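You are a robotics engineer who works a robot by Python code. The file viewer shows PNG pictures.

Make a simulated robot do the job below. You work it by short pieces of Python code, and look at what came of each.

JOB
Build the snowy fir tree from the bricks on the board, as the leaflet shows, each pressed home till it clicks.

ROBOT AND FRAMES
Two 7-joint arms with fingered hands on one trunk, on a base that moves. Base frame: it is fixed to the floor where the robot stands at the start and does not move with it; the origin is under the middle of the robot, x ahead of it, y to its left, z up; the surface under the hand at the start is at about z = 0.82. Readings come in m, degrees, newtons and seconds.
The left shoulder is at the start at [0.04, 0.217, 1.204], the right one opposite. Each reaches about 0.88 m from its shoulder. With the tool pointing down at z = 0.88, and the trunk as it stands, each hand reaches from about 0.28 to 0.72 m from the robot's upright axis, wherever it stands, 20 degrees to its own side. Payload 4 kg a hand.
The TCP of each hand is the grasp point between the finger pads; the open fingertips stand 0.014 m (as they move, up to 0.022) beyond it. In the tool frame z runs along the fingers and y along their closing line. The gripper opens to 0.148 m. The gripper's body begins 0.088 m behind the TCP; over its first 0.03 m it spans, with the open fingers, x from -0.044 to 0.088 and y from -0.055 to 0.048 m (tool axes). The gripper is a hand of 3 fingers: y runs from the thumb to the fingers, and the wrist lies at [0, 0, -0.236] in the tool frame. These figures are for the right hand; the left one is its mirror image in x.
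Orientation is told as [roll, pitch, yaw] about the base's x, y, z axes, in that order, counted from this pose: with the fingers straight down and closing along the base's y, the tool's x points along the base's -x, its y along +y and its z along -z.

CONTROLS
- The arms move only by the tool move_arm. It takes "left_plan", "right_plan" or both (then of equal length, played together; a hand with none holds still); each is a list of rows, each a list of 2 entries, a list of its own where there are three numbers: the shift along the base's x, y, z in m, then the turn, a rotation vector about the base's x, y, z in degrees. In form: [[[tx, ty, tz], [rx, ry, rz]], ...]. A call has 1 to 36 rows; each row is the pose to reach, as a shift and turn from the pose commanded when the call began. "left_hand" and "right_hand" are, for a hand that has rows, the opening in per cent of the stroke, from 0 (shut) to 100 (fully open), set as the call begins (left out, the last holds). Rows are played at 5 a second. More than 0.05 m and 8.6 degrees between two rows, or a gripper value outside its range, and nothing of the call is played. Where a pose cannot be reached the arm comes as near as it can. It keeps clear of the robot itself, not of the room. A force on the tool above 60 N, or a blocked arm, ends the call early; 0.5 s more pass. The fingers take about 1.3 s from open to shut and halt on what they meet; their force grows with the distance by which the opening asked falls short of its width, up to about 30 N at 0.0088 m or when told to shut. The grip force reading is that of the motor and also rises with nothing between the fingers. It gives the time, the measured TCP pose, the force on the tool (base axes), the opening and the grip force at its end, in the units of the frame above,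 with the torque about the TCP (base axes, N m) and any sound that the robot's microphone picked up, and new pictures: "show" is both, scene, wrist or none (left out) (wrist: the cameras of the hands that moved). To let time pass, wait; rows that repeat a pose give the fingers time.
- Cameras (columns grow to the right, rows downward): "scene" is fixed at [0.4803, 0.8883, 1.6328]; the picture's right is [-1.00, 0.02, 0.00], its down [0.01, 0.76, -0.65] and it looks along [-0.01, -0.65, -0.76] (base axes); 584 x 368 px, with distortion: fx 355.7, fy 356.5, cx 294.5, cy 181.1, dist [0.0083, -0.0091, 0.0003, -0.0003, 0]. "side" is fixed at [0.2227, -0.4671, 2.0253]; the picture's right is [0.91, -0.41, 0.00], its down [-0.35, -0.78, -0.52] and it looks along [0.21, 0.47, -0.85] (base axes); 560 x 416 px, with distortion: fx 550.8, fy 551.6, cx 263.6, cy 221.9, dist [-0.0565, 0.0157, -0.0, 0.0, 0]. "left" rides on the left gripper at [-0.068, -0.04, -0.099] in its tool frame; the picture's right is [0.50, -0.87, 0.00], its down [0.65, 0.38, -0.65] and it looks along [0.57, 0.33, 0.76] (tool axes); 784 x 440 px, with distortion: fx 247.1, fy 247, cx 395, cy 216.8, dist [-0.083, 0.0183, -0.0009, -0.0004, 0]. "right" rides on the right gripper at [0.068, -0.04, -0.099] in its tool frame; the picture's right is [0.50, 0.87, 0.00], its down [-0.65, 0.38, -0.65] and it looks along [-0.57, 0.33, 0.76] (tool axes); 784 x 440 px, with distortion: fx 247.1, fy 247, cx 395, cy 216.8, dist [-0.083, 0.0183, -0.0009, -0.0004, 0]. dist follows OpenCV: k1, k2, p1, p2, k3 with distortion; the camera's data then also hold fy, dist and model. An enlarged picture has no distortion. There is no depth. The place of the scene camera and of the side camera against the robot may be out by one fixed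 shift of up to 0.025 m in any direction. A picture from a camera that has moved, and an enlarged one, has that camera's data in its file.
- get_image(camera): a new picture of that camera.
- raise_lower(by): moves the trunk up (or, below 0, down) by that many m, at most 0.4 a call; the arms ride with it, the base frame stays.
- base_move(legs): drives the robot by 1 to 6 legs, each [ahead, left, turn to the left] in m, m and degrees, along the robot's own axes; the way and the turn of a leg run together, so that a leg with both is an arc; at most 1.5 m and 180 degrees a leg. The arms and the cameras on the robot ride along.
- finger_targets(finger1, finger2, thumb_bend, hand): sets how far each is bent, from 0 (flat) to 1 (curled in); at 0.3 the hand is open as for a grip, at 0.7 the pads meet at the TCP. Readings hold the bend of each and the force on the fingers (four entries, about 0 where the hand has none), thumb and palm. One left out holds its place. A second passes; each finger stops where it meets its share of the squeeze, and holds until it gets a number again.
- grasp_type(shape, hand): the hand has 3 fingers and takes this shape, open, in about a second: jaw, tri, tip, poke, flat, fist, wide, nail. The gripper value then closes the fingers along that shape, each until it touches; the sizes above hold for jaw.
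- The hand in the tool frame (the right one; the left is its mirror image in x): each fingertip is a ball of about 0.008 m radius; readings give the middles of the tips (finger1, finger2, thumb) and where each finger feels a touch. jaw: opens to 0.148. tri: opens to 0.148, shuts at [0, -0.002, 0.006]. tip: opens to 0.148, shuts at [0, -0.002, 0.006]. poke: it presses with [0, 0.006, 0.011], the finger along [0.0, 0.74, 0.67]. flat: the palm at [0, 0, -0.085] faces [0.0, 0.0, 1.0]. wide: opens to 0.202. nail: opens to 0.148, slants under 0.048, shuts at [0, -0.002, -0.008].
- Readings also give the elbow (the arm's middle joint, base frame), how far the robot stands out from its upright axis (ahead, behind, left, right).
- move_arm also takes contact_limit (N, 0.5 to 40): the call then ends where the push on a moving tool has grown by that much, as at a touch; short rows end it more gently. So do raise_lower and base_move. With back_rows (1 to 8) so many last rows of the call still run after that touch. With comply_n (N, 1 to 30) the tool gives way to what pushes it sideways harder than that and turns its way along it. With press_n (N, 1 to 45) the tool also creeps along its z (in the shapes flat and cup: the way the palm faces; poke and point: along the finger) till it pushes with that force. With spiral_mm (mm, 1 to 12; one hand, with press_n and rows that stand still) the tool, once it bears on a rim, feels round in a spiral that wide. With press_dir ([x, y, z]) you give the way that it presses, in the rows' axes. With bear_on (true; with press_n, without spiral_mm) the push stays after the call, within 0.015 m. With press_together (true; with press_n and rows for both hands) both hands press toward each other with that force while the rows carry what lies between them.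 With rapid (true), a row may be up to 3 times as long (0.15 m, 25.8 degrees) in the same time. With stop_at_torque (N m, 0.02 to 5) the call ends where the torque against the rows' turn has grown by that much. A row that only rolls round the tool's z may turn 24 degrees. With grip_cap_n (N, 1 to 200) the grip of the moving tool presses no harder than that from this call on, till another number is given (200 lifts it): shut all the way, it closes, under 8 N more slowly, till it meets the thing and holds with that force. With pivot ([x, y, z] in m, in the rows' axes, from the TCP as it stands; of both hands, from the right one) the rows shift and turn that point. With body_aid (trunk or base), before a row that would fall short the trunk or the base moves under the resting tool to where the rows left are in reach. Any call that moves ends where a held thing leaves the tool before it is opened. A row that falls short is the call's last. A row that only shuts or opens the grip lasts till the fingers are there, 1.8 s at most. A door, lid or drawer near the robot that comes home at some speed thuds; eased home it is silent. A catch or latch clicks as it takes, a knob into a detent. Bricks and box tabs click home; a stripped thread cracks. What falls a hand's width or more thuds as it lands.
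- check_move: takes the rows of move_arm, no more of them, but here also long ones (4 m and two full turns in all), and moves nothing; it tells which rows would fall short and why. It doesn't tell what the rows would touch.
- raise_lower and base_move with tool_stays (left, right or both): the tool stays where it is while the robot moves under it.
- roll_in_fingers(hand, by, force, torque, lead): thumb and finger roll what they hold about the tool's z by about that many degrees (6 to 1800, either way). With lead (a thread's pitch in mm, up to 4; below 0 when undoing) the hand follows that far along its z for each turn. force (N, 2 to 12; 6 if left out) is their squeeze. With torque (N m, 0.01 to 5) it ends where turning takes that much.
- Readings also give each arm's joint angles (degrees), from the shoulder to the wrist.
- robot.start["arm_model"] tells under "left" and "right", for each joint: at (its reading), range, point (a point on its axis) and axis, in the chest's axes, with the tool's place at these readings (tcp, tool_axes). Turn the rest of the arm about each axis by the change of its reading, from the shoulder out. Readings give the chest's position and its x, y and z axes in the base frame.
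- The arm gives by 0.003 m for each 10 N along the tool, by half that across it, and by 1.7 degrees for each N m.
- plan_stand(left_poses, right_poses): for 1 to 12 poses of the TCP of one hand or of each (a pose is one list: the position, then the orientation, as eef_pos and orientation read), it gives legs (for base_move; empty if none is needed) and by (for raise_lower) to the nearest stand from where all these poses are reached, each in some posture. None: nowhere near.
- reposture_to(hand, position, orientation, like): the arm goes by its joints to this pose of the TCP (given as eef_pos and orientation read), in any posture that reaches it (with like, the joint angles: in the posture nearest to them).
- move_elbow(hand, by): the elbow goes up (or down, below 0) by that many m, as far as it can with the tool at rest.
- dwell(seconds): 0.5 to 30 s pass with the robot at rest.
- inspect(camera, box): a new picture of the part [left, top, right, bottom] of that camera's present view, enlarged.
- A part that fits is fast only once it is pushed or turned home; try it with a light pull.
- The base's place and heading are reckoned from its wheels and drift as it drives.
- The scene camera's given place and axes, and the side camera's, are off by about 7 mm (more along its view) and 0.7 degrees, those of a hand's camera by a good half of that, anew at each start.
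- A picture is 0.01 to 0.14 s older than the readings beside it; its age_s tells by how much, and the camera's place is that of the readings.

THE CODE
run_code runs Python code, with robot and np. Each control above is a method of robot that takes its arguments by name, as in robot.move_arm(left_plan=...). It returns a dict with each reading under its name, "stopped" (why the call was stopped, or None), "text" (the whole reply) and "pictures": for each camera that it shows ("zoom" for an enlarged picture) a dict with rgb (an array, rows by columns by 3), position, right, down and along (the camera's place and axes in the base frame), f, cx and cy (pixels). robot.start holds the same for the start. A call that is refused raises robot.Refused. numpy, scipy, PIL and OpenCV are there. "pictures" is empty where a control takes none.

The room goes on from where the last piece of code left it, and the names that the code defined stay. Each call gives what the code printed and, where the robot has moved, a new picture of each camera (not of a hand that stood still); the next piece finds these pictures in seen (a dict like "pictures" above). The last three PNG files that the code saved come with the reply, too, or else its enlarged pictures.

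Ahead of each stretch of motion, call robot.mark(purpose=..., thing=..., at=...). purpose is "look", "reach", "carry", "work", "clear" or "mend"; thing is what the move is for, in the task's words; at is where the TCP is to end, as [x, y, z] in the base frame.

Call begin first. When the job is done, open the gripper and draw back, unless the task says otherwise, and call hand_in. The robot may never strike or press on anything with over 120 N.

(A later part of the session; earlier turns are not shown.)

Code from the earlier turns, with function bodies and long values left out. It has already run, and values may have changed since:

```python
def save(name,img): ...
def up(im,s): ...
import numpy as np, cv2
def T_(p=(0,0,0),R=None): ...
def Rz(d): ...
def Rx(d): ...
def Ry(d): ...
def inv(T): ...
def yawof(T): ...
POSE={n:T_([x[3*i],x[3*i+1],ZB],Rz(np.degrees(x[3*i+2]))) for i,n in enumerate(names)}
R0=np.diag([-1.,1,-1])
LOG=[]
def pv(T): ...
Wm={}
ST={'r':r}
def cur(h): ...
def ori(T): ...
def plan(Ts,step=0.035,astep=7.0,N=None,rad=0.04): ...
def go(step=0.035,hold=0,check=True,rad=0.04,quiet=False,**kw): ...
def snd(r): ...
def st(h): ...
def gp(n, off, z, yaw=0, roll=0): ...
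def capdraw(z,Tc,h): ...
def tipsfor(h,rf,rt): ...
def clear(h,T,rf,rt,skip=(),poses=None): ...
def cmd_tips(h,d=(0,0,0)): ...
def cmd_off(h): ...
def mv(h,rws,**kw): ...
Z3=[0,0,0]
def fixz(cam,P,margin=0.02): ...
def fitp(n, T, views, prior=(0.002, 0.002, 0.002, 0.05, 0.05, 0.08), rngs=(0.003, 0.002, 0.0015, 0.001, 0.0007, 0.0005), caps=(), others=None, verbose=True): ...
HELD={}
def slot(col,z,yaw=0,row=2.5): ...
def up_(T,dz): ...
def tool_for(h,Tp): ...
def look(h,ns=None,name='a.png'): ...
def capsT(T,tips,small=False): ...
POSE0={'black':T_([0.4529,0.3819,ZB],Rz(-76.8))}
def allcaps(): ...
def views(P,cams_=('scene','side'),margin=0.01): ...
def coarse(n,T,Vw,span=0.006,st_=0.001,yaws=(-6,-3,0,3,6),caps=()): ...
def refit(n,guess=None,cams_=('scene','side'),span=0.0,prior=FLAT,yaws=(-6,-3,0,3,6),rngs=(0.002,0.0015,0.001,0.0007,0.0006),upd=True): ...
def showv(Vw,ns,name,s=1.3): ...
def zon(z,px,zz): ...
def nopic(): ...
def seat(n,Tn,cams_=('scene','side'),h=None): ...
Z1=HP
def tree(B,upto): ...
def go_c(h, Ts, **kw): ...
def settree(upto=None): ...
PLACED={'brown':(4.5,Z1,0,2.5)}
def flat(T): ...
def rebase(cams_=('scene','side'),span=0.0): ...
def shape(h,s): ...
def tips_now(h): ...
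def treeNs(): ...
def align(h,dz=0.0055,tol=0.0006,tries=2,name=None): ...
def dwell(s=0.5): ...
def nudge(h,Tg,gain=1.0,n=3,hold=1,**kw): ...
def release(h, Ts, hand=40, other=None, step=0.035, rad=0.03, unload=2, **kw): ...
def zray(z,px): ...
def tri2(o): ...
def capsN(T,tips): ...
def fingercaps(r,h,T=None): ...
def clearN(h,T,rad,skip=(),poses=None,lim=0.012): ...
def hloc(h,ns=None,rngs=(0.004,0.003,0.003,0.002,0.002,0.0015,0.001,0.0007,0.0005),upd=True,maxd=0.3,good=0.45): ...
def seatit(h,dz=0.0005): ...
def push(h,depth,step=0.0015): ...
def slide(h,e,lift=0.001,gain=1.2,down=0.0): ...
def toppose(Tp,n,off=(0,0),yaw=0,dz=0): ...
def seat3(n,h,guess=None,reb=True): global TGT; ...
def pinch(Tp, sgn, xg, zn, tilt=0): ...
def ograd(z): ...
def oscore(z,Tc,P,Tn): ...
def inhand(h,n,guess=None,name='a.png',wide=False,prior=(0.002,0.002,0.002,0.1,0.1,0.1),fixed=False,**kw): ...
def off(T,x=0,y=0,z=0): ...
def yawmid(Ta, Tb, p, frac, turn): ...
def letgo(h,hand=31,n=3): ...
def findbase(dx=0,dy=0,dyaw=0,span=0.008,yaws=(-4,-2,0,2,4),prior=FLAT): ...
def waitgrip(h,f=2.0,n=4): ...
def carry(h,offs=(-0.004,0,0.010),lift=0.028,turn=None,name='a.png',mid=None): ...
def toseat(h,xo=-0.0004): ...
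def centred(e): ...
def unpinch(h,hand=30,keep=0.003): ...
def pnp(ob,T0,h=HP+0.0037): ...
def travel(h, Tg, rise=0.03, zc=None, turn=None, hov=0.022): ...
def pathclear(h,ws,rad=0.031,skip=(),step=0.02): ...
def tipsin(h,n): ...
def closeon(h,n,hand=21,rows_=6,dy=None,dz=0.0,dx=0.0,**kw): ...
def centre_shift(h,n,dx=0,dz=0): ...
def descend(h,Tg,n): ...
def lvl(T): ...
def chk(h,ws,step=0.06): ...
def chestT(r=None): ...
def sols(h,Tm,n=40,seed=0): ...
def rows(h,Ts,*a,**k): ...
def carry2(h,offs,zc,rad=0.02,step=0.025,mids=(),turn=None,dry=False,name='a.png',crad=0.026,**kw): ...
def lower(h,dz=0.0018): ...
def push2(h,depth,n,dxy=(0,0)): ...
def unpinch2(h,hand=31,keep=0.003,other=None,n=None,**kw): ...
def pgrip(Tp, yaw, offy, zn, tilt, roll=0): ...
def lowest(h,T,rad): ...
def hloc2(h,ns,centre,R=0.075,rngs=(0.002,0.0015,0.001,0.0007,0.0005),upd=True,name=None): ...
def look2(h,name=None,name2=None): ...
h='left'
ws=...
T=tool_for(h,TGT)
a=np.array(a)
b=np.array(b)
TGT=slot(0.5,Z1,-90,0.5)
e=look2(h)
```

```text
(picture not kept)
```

```python
robot.mark(purpose='work',thing='red 2x2 brick',at=list(map(float,tool_for(h,TGT)[:3,3])))
hd=push2(h,0.013,9,(0,0));print(hd)
rebase();TGT=slot(0.5,Z1,-90,0.5)
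e=look2(h,name='a.png');print(cmd_off(h).mean(0))
```

```text
left t 433.5 map [0.4732 0.2425 0.8471] [10.73  0.88 17.15] F [-0.5, -0.4, 18.6] M [0.26, 0.06, -0.03] w 0.0333 gf 0.1 stop None
  bend [0.66, 0.66, 0.55] tips [[-22.6, 13.0, -9.0], [23.7, 11.9, -9.9], [0.0, -24.8, -8.1]] ff [34.4, 34.8, 0.1, 0.0, 0.0, 0.0] q [84.0, 6.0, -105.0, 94.0, -128.0, 103.0, -29.0]
  >> left_touch [[-0.0152, 0.0143, -0.0022], [0.0163, 0.0131, -0.0023], None]
  >> heard click
click
base fit res 0.17 n 952 d [ 0.  0. -0.] [-0. -0. -0.] sd [0.08 0.08 0.  ]
    [0.5169 0.3139 0.8324] [-0.   -0.   20.15]
left loc2 [('base', 175), ('g28', 33), ('sE', 43), ('w28', 20), ('rL', 25)] res 0.53 corr [0.8 0.9 0.8] [10.72, 0.82, 17.19]
  held r22 res 0.33 inl 180 / 204 tool [ -0.4  17.8 -12.9] [  0.7 -10.5 -87.3] map [0.4677 0.2622 0.8385] [  0.3   0.2 -70.1]
  vs target ([-0.4, -0.0, -0.2], [0.34, 0.21, -0.29])
[ 0.4         2.3        -7.56666667]
at 434 s; pictures: scene, left, side, a.png
```

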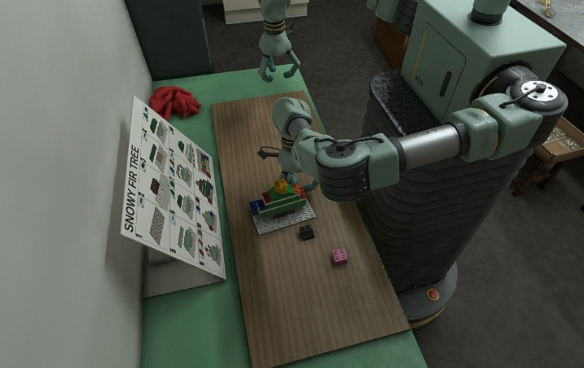

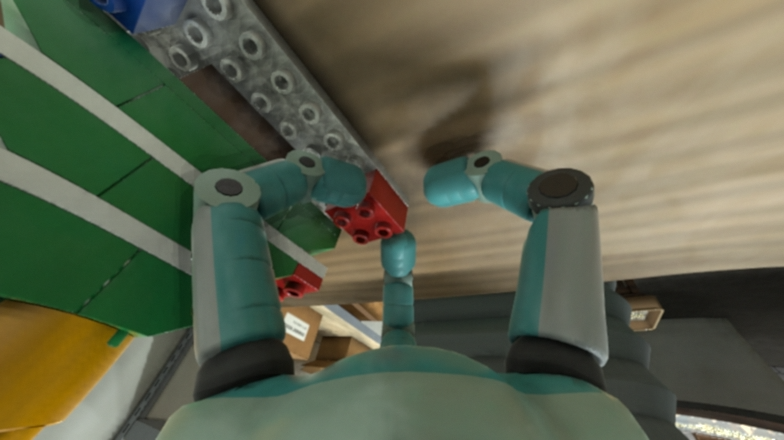

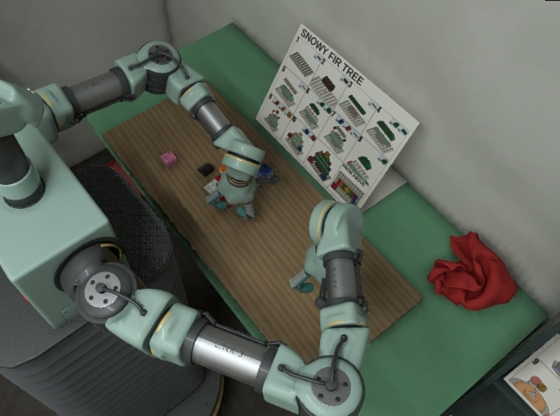

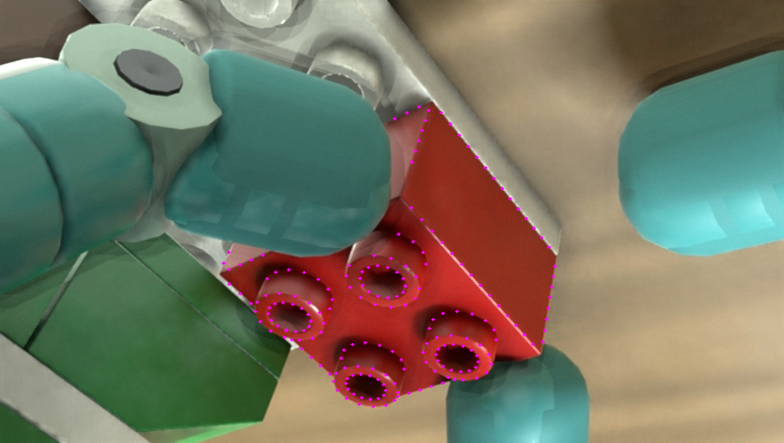

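```python
PLACED['r22']=(0.5,Z1,-90,0.5);settree()
o=cmd_off(h).mean(0)/1000;F=np.array(ST['r'][h+'_force']);n=18
d=np.array([F[0]*0.00035,F[1]*0.00035,-o[2]-0.002]);side=inv(Wm[h])[:3,:3]@(-POSE['base'][:3,1])*0.003
robot.mark(purpose='clear',thing='red 2x2 brick',at=list(map(float,cur(h)[:3,3])))
HELD.pop(h,None)
r=mv(h,[(d*min(1,(i+1)/3)+side*np.clip((i-2)/10,0,1),Z3) for i in range(n)],hand=30)
for i in range(6):
    if max(r[h+'_finger forces'])<0.4: break
    r=dwell(0.6);print('  wait',r[h+'_finger forces'],r[h+'_width'])
Vw=findbase(span=0.006,yaws=(-4,-2,0,2,4));hloc2(h,treeNs(),POSE['r22'][:3,3],rngs=(0.004,0.003,0.002,0.0015,0.001,0.0007,0.0005));tipsin(h,'r22')
print(clearN(h,cur(h),0.030,lim=0.006))
T0=cur(h);ty=POSE['base'][:3,1];tx=POSE['base'][:3,0]
T1=T_(T0[:3,3]-0.012*ty+[0,0,0.010],T0[:3,:3]);T2=T_(T0[:3,3]-0.035*ty-0.012*tx+[0,0,0.045],T0[:3,:3])
T3=T_([0.42,0.24,1.02],Rz(17)@R0);TE=T_([0.35,0.50,1.05],Rz(17)@R0)
wl=[T1,T2,T3,TE];pathclear(h,wl,0.030,step=0.008);nopic()
```

```text
left t 437.7 map [0.4758 0.2429 0.847 ] [10.32  0.82 17.19] F [-0.1, 0.7, 2.3] M [0.0, -0.02, -0.01] w 0.0405 gf 0.1 stop None
  bend [0.65, 0.65, 0.51] tips [[-22.9, 14.2, -9.5], [21.7, 13.8, -9.7], [-0.6, -30.5, -7.7]] ff [1.7, 1.1, 0.0, 0.0, 0.1, 0.0] q [84.0, 5.0, -105.0, 94.0, -128.0, 102.0, -29.0]
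  >> left_touch [[-0.0161, 0.014, -0.0072], [0.0164, 0.0138, -0.0089], None]
  wait [0.0, 0.0, 0.1, 0.1, 0.0, 0.0] 0.0415
base fit res 0.17 n 944 d [ 0.2  0.1 -0. ] [-0.  -0.  -0.5] sd [0.08 0.08 0.  ]
    [0.5183 0.3135 0.8324] [-0.   -0.   19.67]
left loc2 [('base', 170), ('g28', 27), ('sE', 47), ('w28', 21), ('rL', 25), ('r22', 220)] res 0.57 corr [-1.3 -1.2 -0. ] [10.29, 0.95, 17.16]
tips in r22 [[9.4, 24.4, 16.6], [8.4, -26.4, 17.3], [53.9, -2.3, 8.7]]
[('base', 4.8, 0), ('w28', 4.1, 2), ('g24', 4.5, 2), ('g22', 4.4, 2), ('r22', 0.9, 0)]
   [0.476 0.237 0.848] 17 [('base', 7.6, 0), ('w28', 7.4, 2), ('g28', 9.8, 1), ('g24', 8.5, 2), ('g22', 7.4, 2), ('sA', 10.1, 2), ('r22', 1.0, 0), ('brown', 10.4, 1)]
   [0.478 0.231 0.853] 17 [('r22', 3.2, 0)]
   [0.478 0.226 0.859] 17 [('r22', 8.4, 0)]
at 438 s; pictures: scene, left, side, n.png
```

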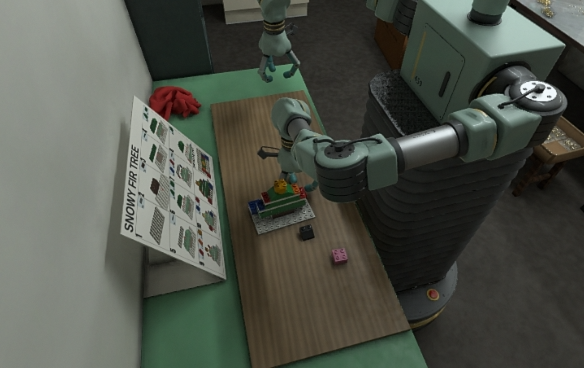

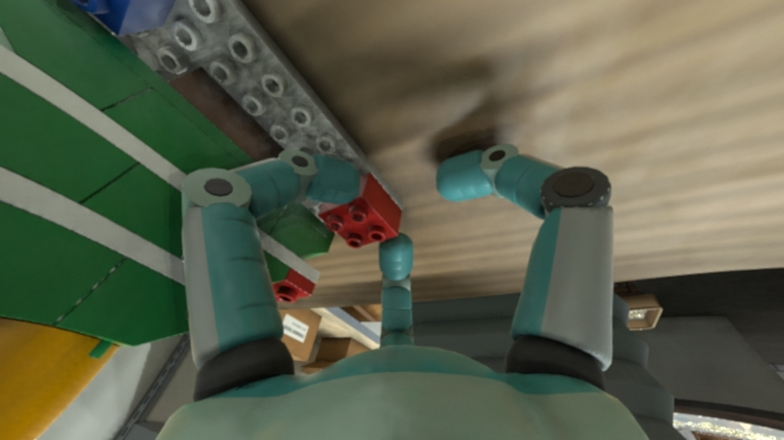

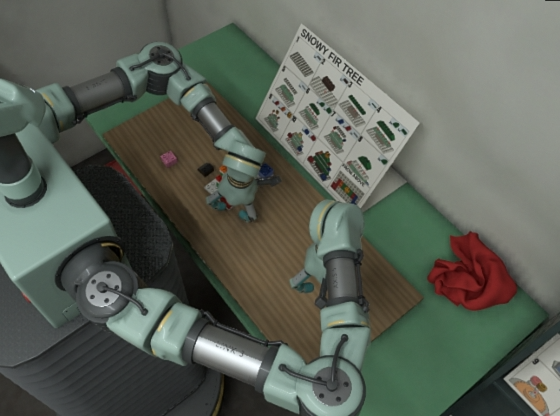

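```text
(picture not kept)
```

```python
robot.mark(purpose='clear',thing='snowy fir tree',at=list(map(float,TE[:3,3])))
T2b=T_(T0[:3,3]-0.04*ty-0.025*tx+[0,0,0.075],Rz(17)@Rx(6)@R0)
pl=[T_(T0[:3,3]-0.004*ty+[0,0,0.003],T0[:3,:3]),T1]+plan([T1,T2,T2b],0.025,rad=0.02)
pl_=rows(h,pl);c=robot.check_move(left_plan=pl_);print(c['text'][:60])
r=mv(h,pl_)
wl=[T3,TE];pathclear(h,wl,0.048,step=0.015)
r=go(left=wl,right=[cur('right')],left_hand=70,right_hand=70,rad=0.06,step=0.04)
Vw=findbase(span=0.004,yaws=(-2,-1,0,1,2));showv(Vw,treeNs(),'a.png')
```

```text
every row is in reach
left fingertips at the last pose, as n
left t 440.6 map [0.4641 0.1954 0.9208] [ 6.09  0.25 17.16] F [0.2, 0.2, 0.6] M [0.0, -0.02, 0.0] w 0.0424 gf 0.0 stop None
  bend [0.62, 0.62, 0.51] tips [[-25.8, 14.8, -7.9], [25.6, 15.4, -8.2], [-0.6, -30.5, -7.7]] ff [0.0, 0.1, 0.1, 0.1, 0.1, 0.0] q [90.0, 3.0, -98.0, 100.0, -125.0, 107.0, -25.0]
left t 443.4 map [0.3509 0.4987 1.0499] [-0.11 -0.35 16.96] F [0.6, 0.3, -0.3] M [-0.02, 0.0, 0.03] w 0.1035 gf 0.1 stop None
  bend [0.42, 0.42, 0.42] tips [[-50.4, 30.4, 5.7], [51.6, 30.0, 6.5], [0.4, -58.7, 5.6]] ff [0.0, 0.1, 0.1, 0.0, 0.0, 0.0] q [108.0, 61.0, -94.0, 128.0, -114.0, 115.0, -59.0]
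  err ([0.9, -1.3, -0.1], [-0.0, -0.37, -0.04])
right t 443.4 map [ 0.5366 -0.0982  0.9897] [-0.02 -0.09 22.36] F [0.2, 0.3, 0.8] M [-0.01, 0.0, -0.04] w 0.1007 gf 0.0 stop None
  bend [0.42, 0.42, 0.43] tips [[51.5, 30.7, 5.9], [-51.2, 29.9, 6.7], [-0.2, -58.3, 5.9]] ff [0.1, 0.0, 0.0, 0.0, 0.0, 0.0] q [100.0, 68.0, -98.0, 120.0, -121.0, 109.0, 98.0]
  err ([-1.2, 0.3, 0.1], [-0.09, -0.04, -0.0])
base fit res 0.21 n 1377 d [-0.  -0.1 -0. ] [-0. -0. -0.] sd [0.06 0.06 0.  ]
    [0.5183 0.3134 0.8324] [-0.   -0.   19.64]
at 443 s; pictures: scene, right, left, side, a.png
```

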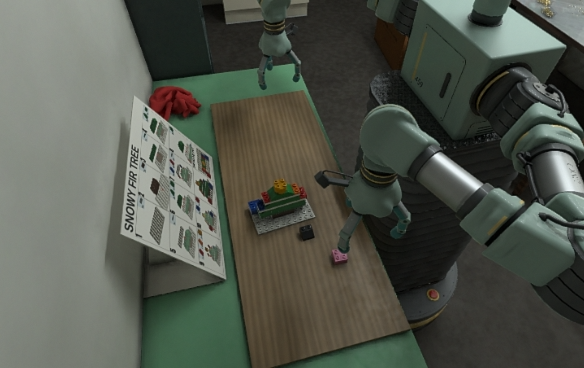

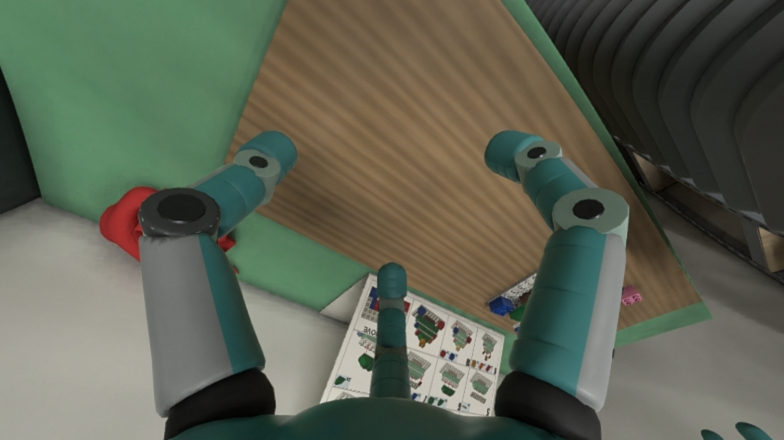

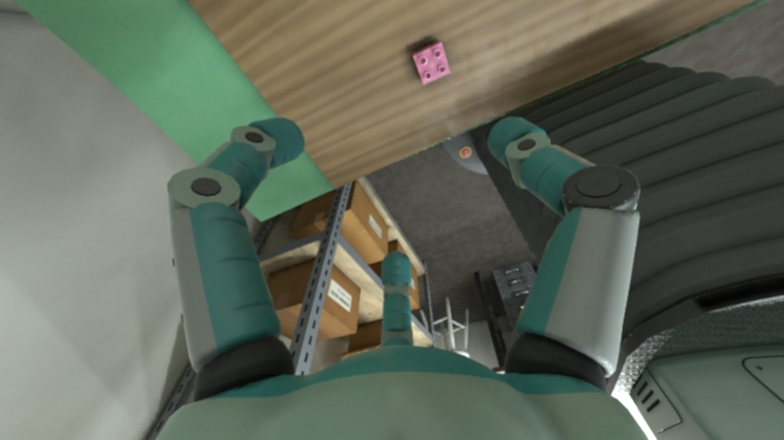

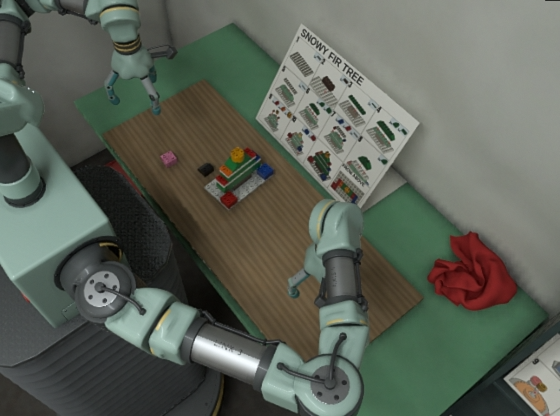

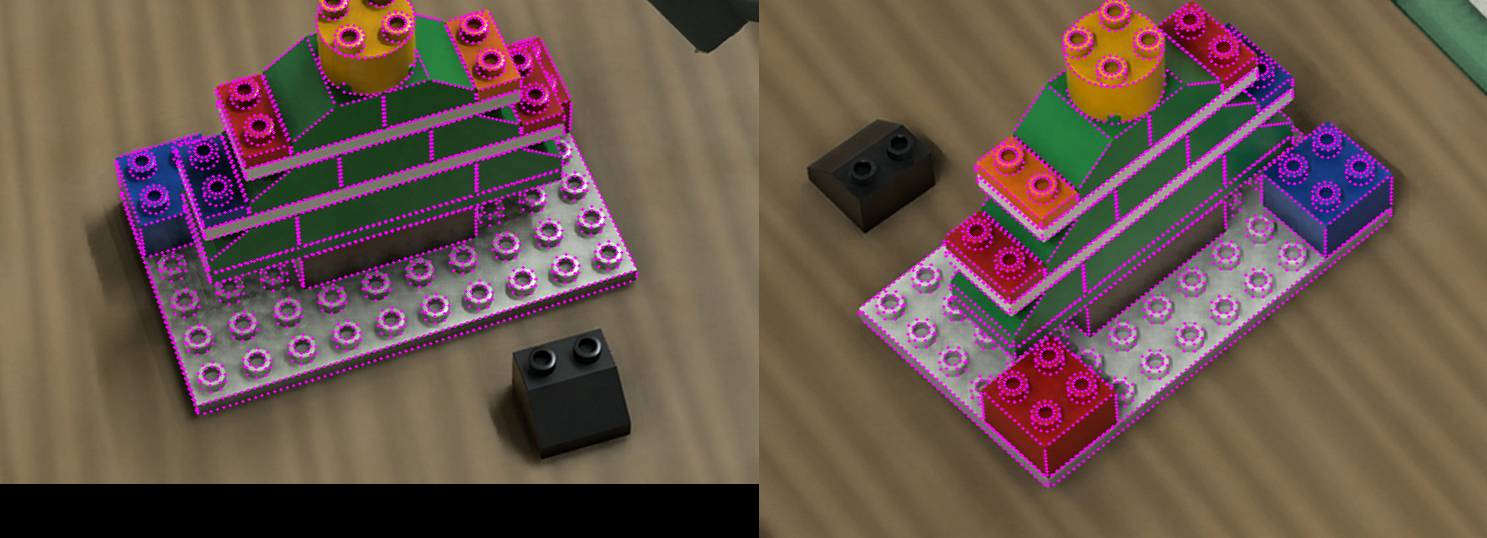

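```python
import io,contextlib
for n in PLACED:
    Tn=slot(*PLACED[n])
    try:
        with contextlib.redirect_stdout(io.StringIO()):
            Vw,T=refit(n,guess=Tn,prior=(0.0005,0.0005,0.003,0.02,0.02,0.01),rngs=(0.0015,0.001,0.0007,0.0006),upd=False)
        print(n,pv(inv(Tn)@T))
    except Exception as ex: print(n,'?',ex)
print('pieces on the base',len(PLACED),'clicks',[(r_['time'],r_['heard']) for r_ in LOG if r_.get('heard')])
for n in ('pink','black'): refit(n)
print('max force',max(np.linalg.norm(r_[k+'_force']) for r_ in LOG for k in ('left','right')))
a=robot.inspect(camera='side',box=[192,138,288,214])['pictures']['zoom']['rgb']
b=robot.inspect(camera='scene',box=[232,170,332,244])['pictures']['zoom']['rgb']
c=robot.inspect(camera='side',box=[252,20,424,220])['pictures']['zoom']['rgb']
save('f1.png',up(a,2));save('f2.png',up(b,2));save('f3.png',up(c,3))
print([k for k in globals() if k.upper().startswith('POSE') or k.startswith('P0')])
```

```text
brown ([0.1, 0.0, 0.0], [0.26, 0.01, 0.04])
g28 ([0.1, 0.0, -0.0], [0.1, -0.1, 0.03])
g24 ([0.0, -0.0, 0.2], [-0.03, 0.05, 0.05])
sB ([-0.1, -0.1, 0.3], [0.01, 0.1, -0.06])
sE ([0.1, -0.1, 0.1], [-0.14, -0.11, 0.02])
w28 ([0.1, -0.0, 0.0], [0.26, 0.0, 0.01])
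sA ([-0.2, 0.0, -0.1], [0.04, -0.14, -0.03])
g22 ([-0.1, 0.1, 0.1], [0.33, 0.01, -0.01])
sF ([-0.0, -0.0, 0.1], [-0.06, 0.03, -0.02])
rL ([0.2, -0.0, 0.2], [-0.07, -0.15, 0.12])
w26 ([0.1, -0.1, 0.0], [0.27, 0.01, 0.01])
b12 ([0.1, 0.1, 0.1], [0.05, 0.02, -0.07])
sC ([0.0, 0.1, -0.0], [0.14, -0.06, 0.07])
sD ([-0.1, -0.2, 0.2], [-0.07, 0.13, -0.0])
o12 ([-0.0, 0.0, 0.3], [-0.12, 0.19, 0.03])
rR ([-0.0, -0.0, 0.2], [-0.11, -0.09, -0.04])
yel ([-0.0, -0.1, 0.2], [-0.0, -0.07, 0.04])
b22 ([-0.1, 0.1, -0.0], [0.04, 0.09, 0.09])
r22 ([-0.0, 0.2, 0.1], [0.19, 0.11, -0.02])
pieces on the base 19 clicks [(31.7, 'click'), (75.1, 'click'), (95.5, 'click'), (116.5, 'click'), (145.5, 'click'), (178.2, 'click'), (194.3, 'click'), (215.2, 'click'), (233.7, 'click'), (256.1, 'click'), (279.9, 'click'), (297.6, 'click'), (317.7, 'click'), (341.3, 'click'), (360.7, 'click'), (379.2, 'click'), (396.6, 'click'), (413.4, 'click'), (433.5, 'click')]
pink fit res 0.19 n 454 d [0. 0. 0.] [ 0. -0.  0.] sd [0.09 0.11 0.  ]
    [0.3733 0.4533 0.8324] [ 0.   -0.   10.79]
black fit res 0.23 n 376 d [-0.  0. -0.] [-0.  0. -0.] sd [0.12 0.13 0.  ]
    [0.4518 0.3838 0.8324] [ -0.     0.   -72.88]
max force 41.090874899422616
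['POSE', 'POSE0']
at 443 s; pictures: f1.png, f2.png, f3.png
```

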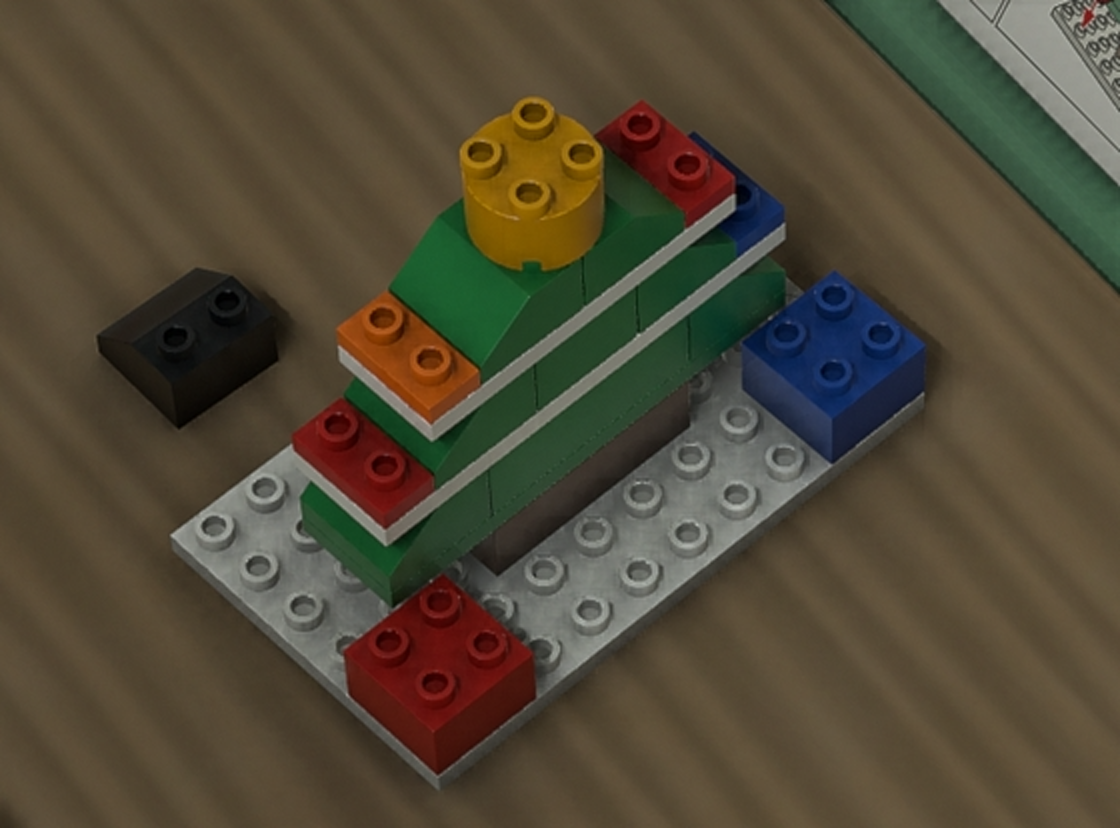

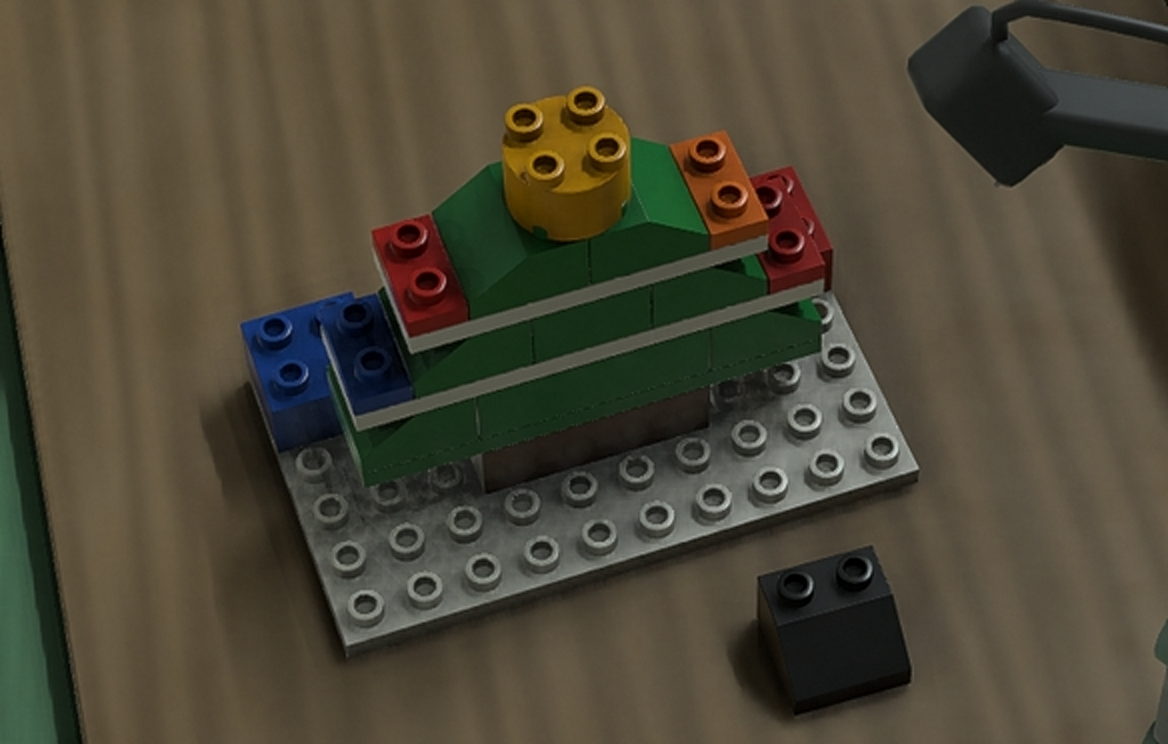

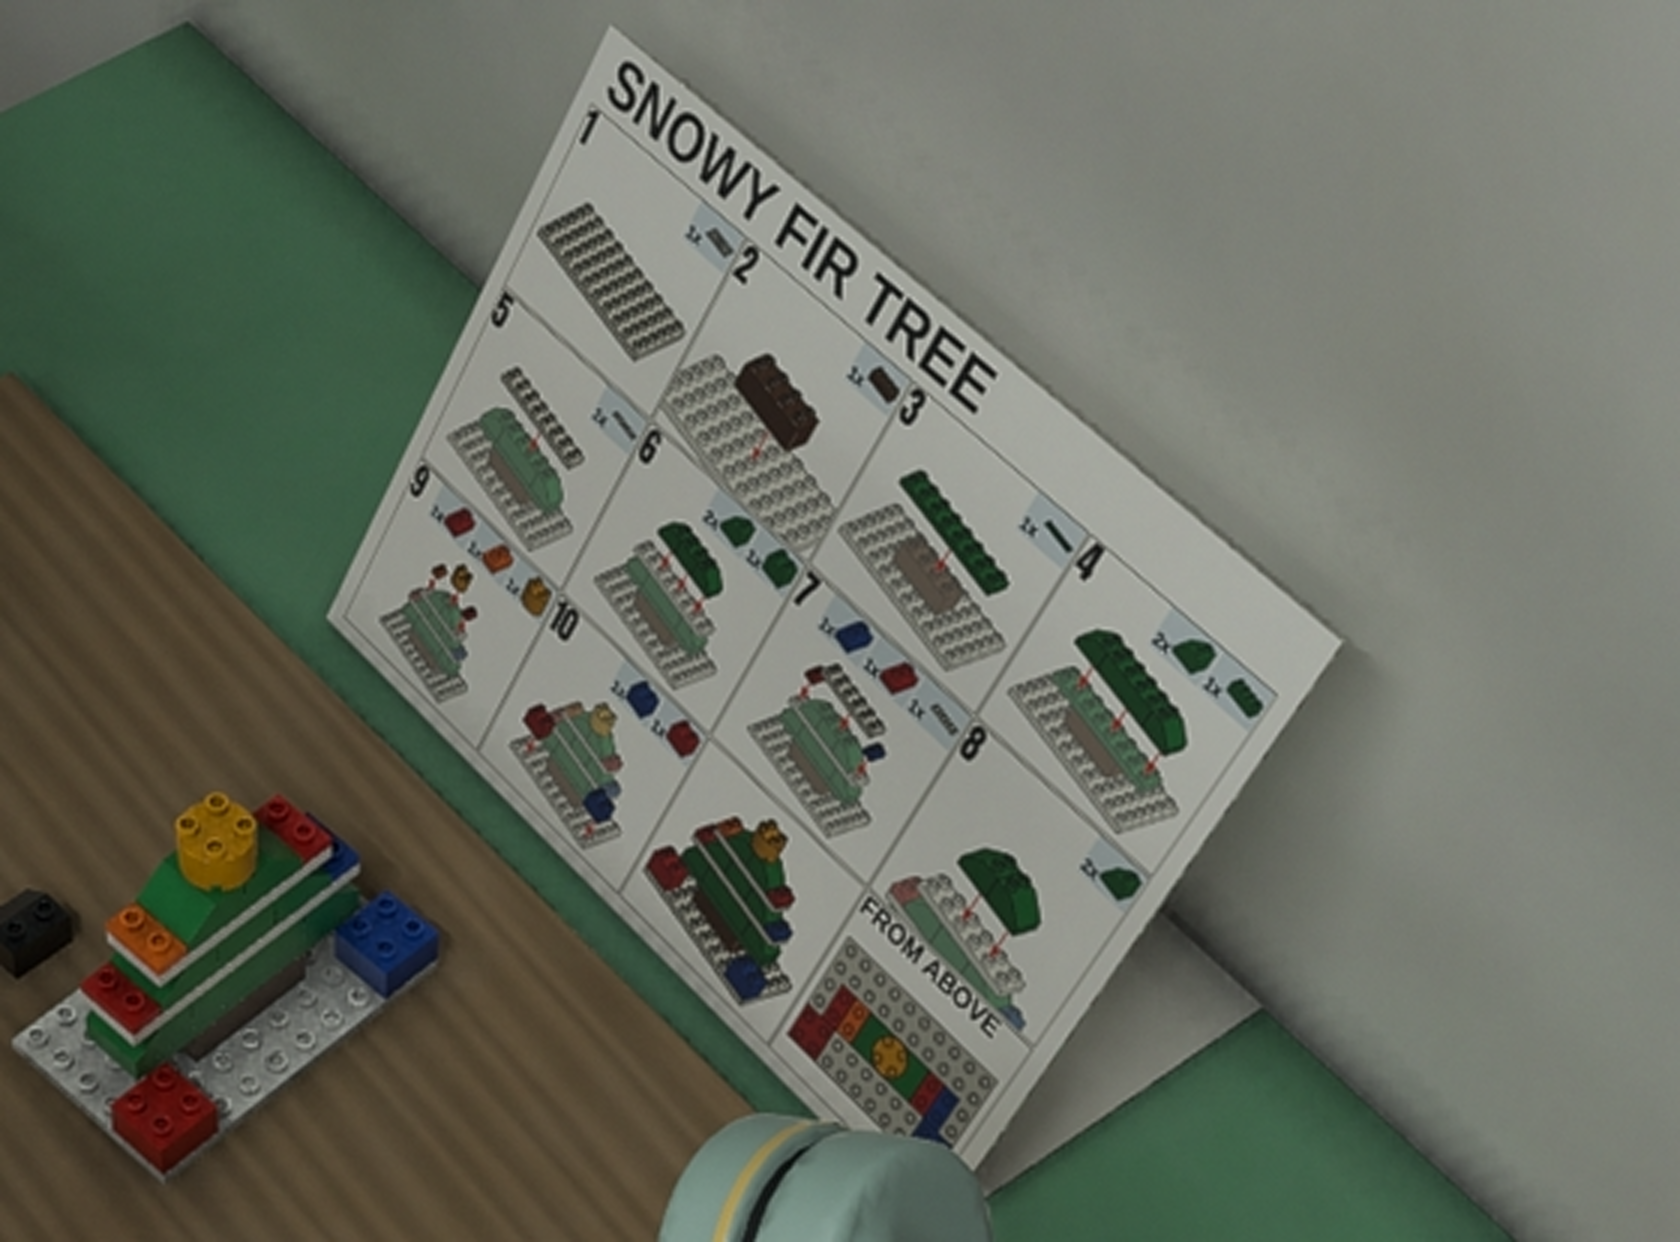

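```python
for n in ('base','pink','black'):
    print(n,POSE0[n][:3,3].round(4),round(yawof(POSE0[n]),1),'->',POSE[n][:3,3].round(4),round(yawof(POSE[n]),1),'moved mm',round(np.linalg.norm(POSE[n][:2,3]-POSE0[n][:2,3])*1e3,1))
nopic()
```

```text
Traceback (most recent call last):
  File "code220", line 2, in <module>
    print(n,POSE0[n][:3,3].round(4),round(yawof(POSE0[n]),1),'->',POSE[n][:3,3].round(4),round(yawof(POSE[n]),1),'moved mm',round(np.linalg.norm(POSE[n][:2,3]-POSE0[n][:2,3])*1e3,1))
            ~~~~~^^^
KeyError: 'base'
at 443 s; pictures: none, as the robot has not moved
```

```python
print({k:(np.round(v[:2,3],3).tolist(),round(yawof(v),1)) if getattr(v,'shape',None)==(4,4) else v for k,v in POSE0.items()})
a=robot.start['pictures'].get('side',None)
b=robot.get_image(camera='side')['pictures']['side']
if a is not None: save('cmp.png',up(np.hstack([a['rgb'][10:400,60:540],b['rgb'][10:400,60:540]]),2))
else:
    a=robot.start['pictures']['scene'];b=robot.get_image(camera='scene')['pictures']['scene'];save('cmp.png',up(np.hstack([a['rgb'][:,100:450],b['rgb'][:,100:450]]),2))
```

```text
{'black': ([0.453, 0.382], np.float64(-76.8))}
at 443 s; pictures: cmp.png
```

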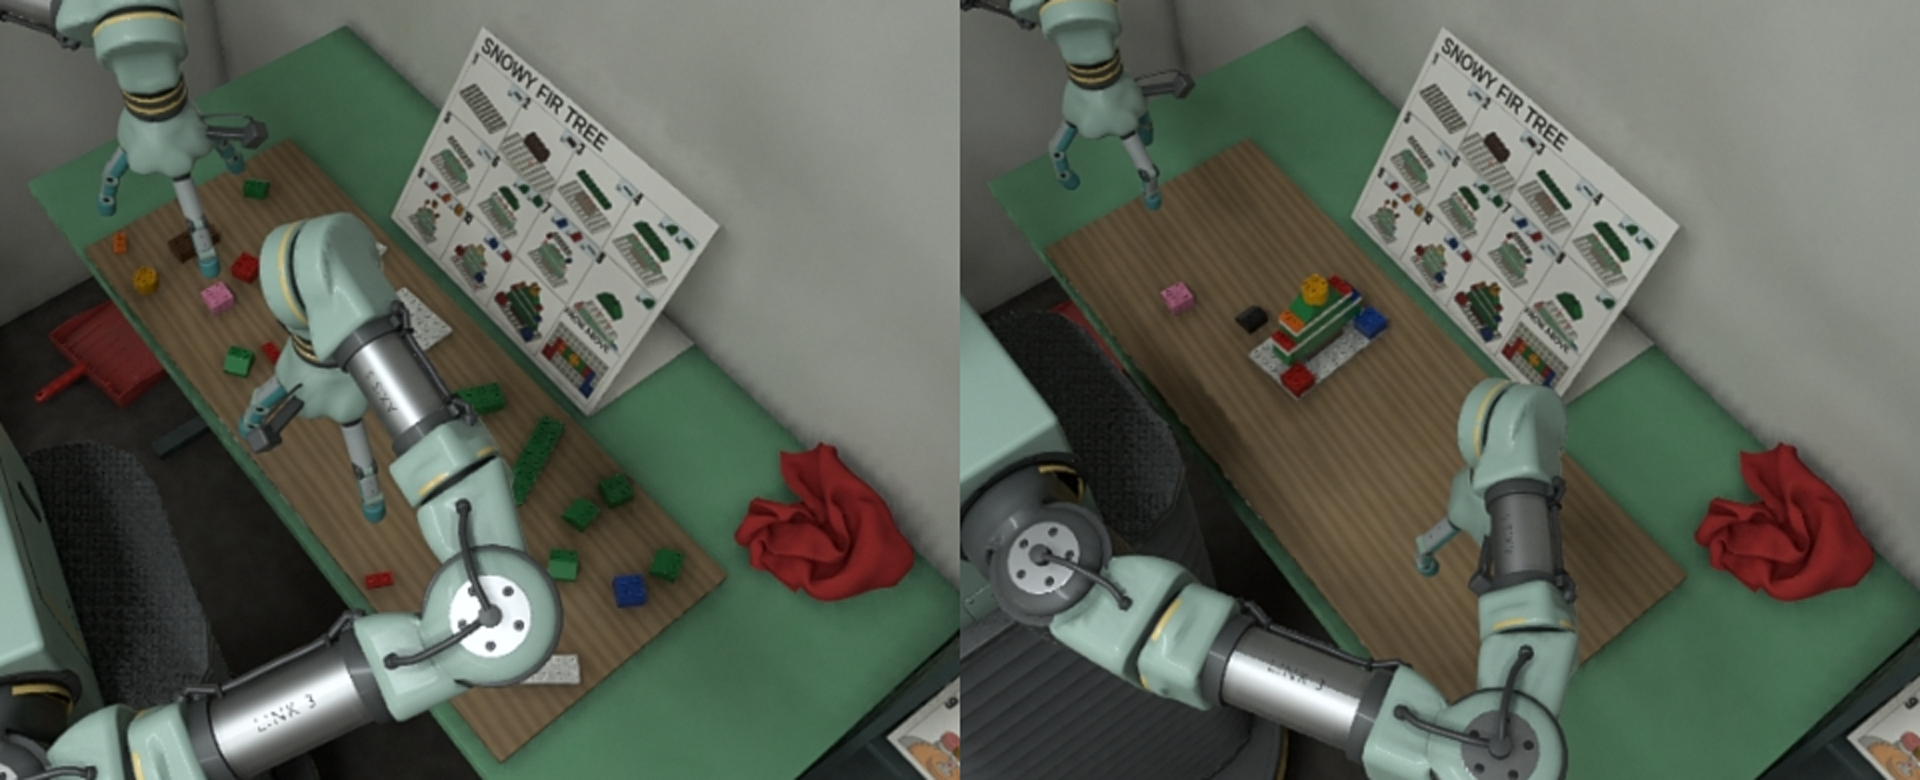

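Request:
hand_in()

```text
Handed in.
```

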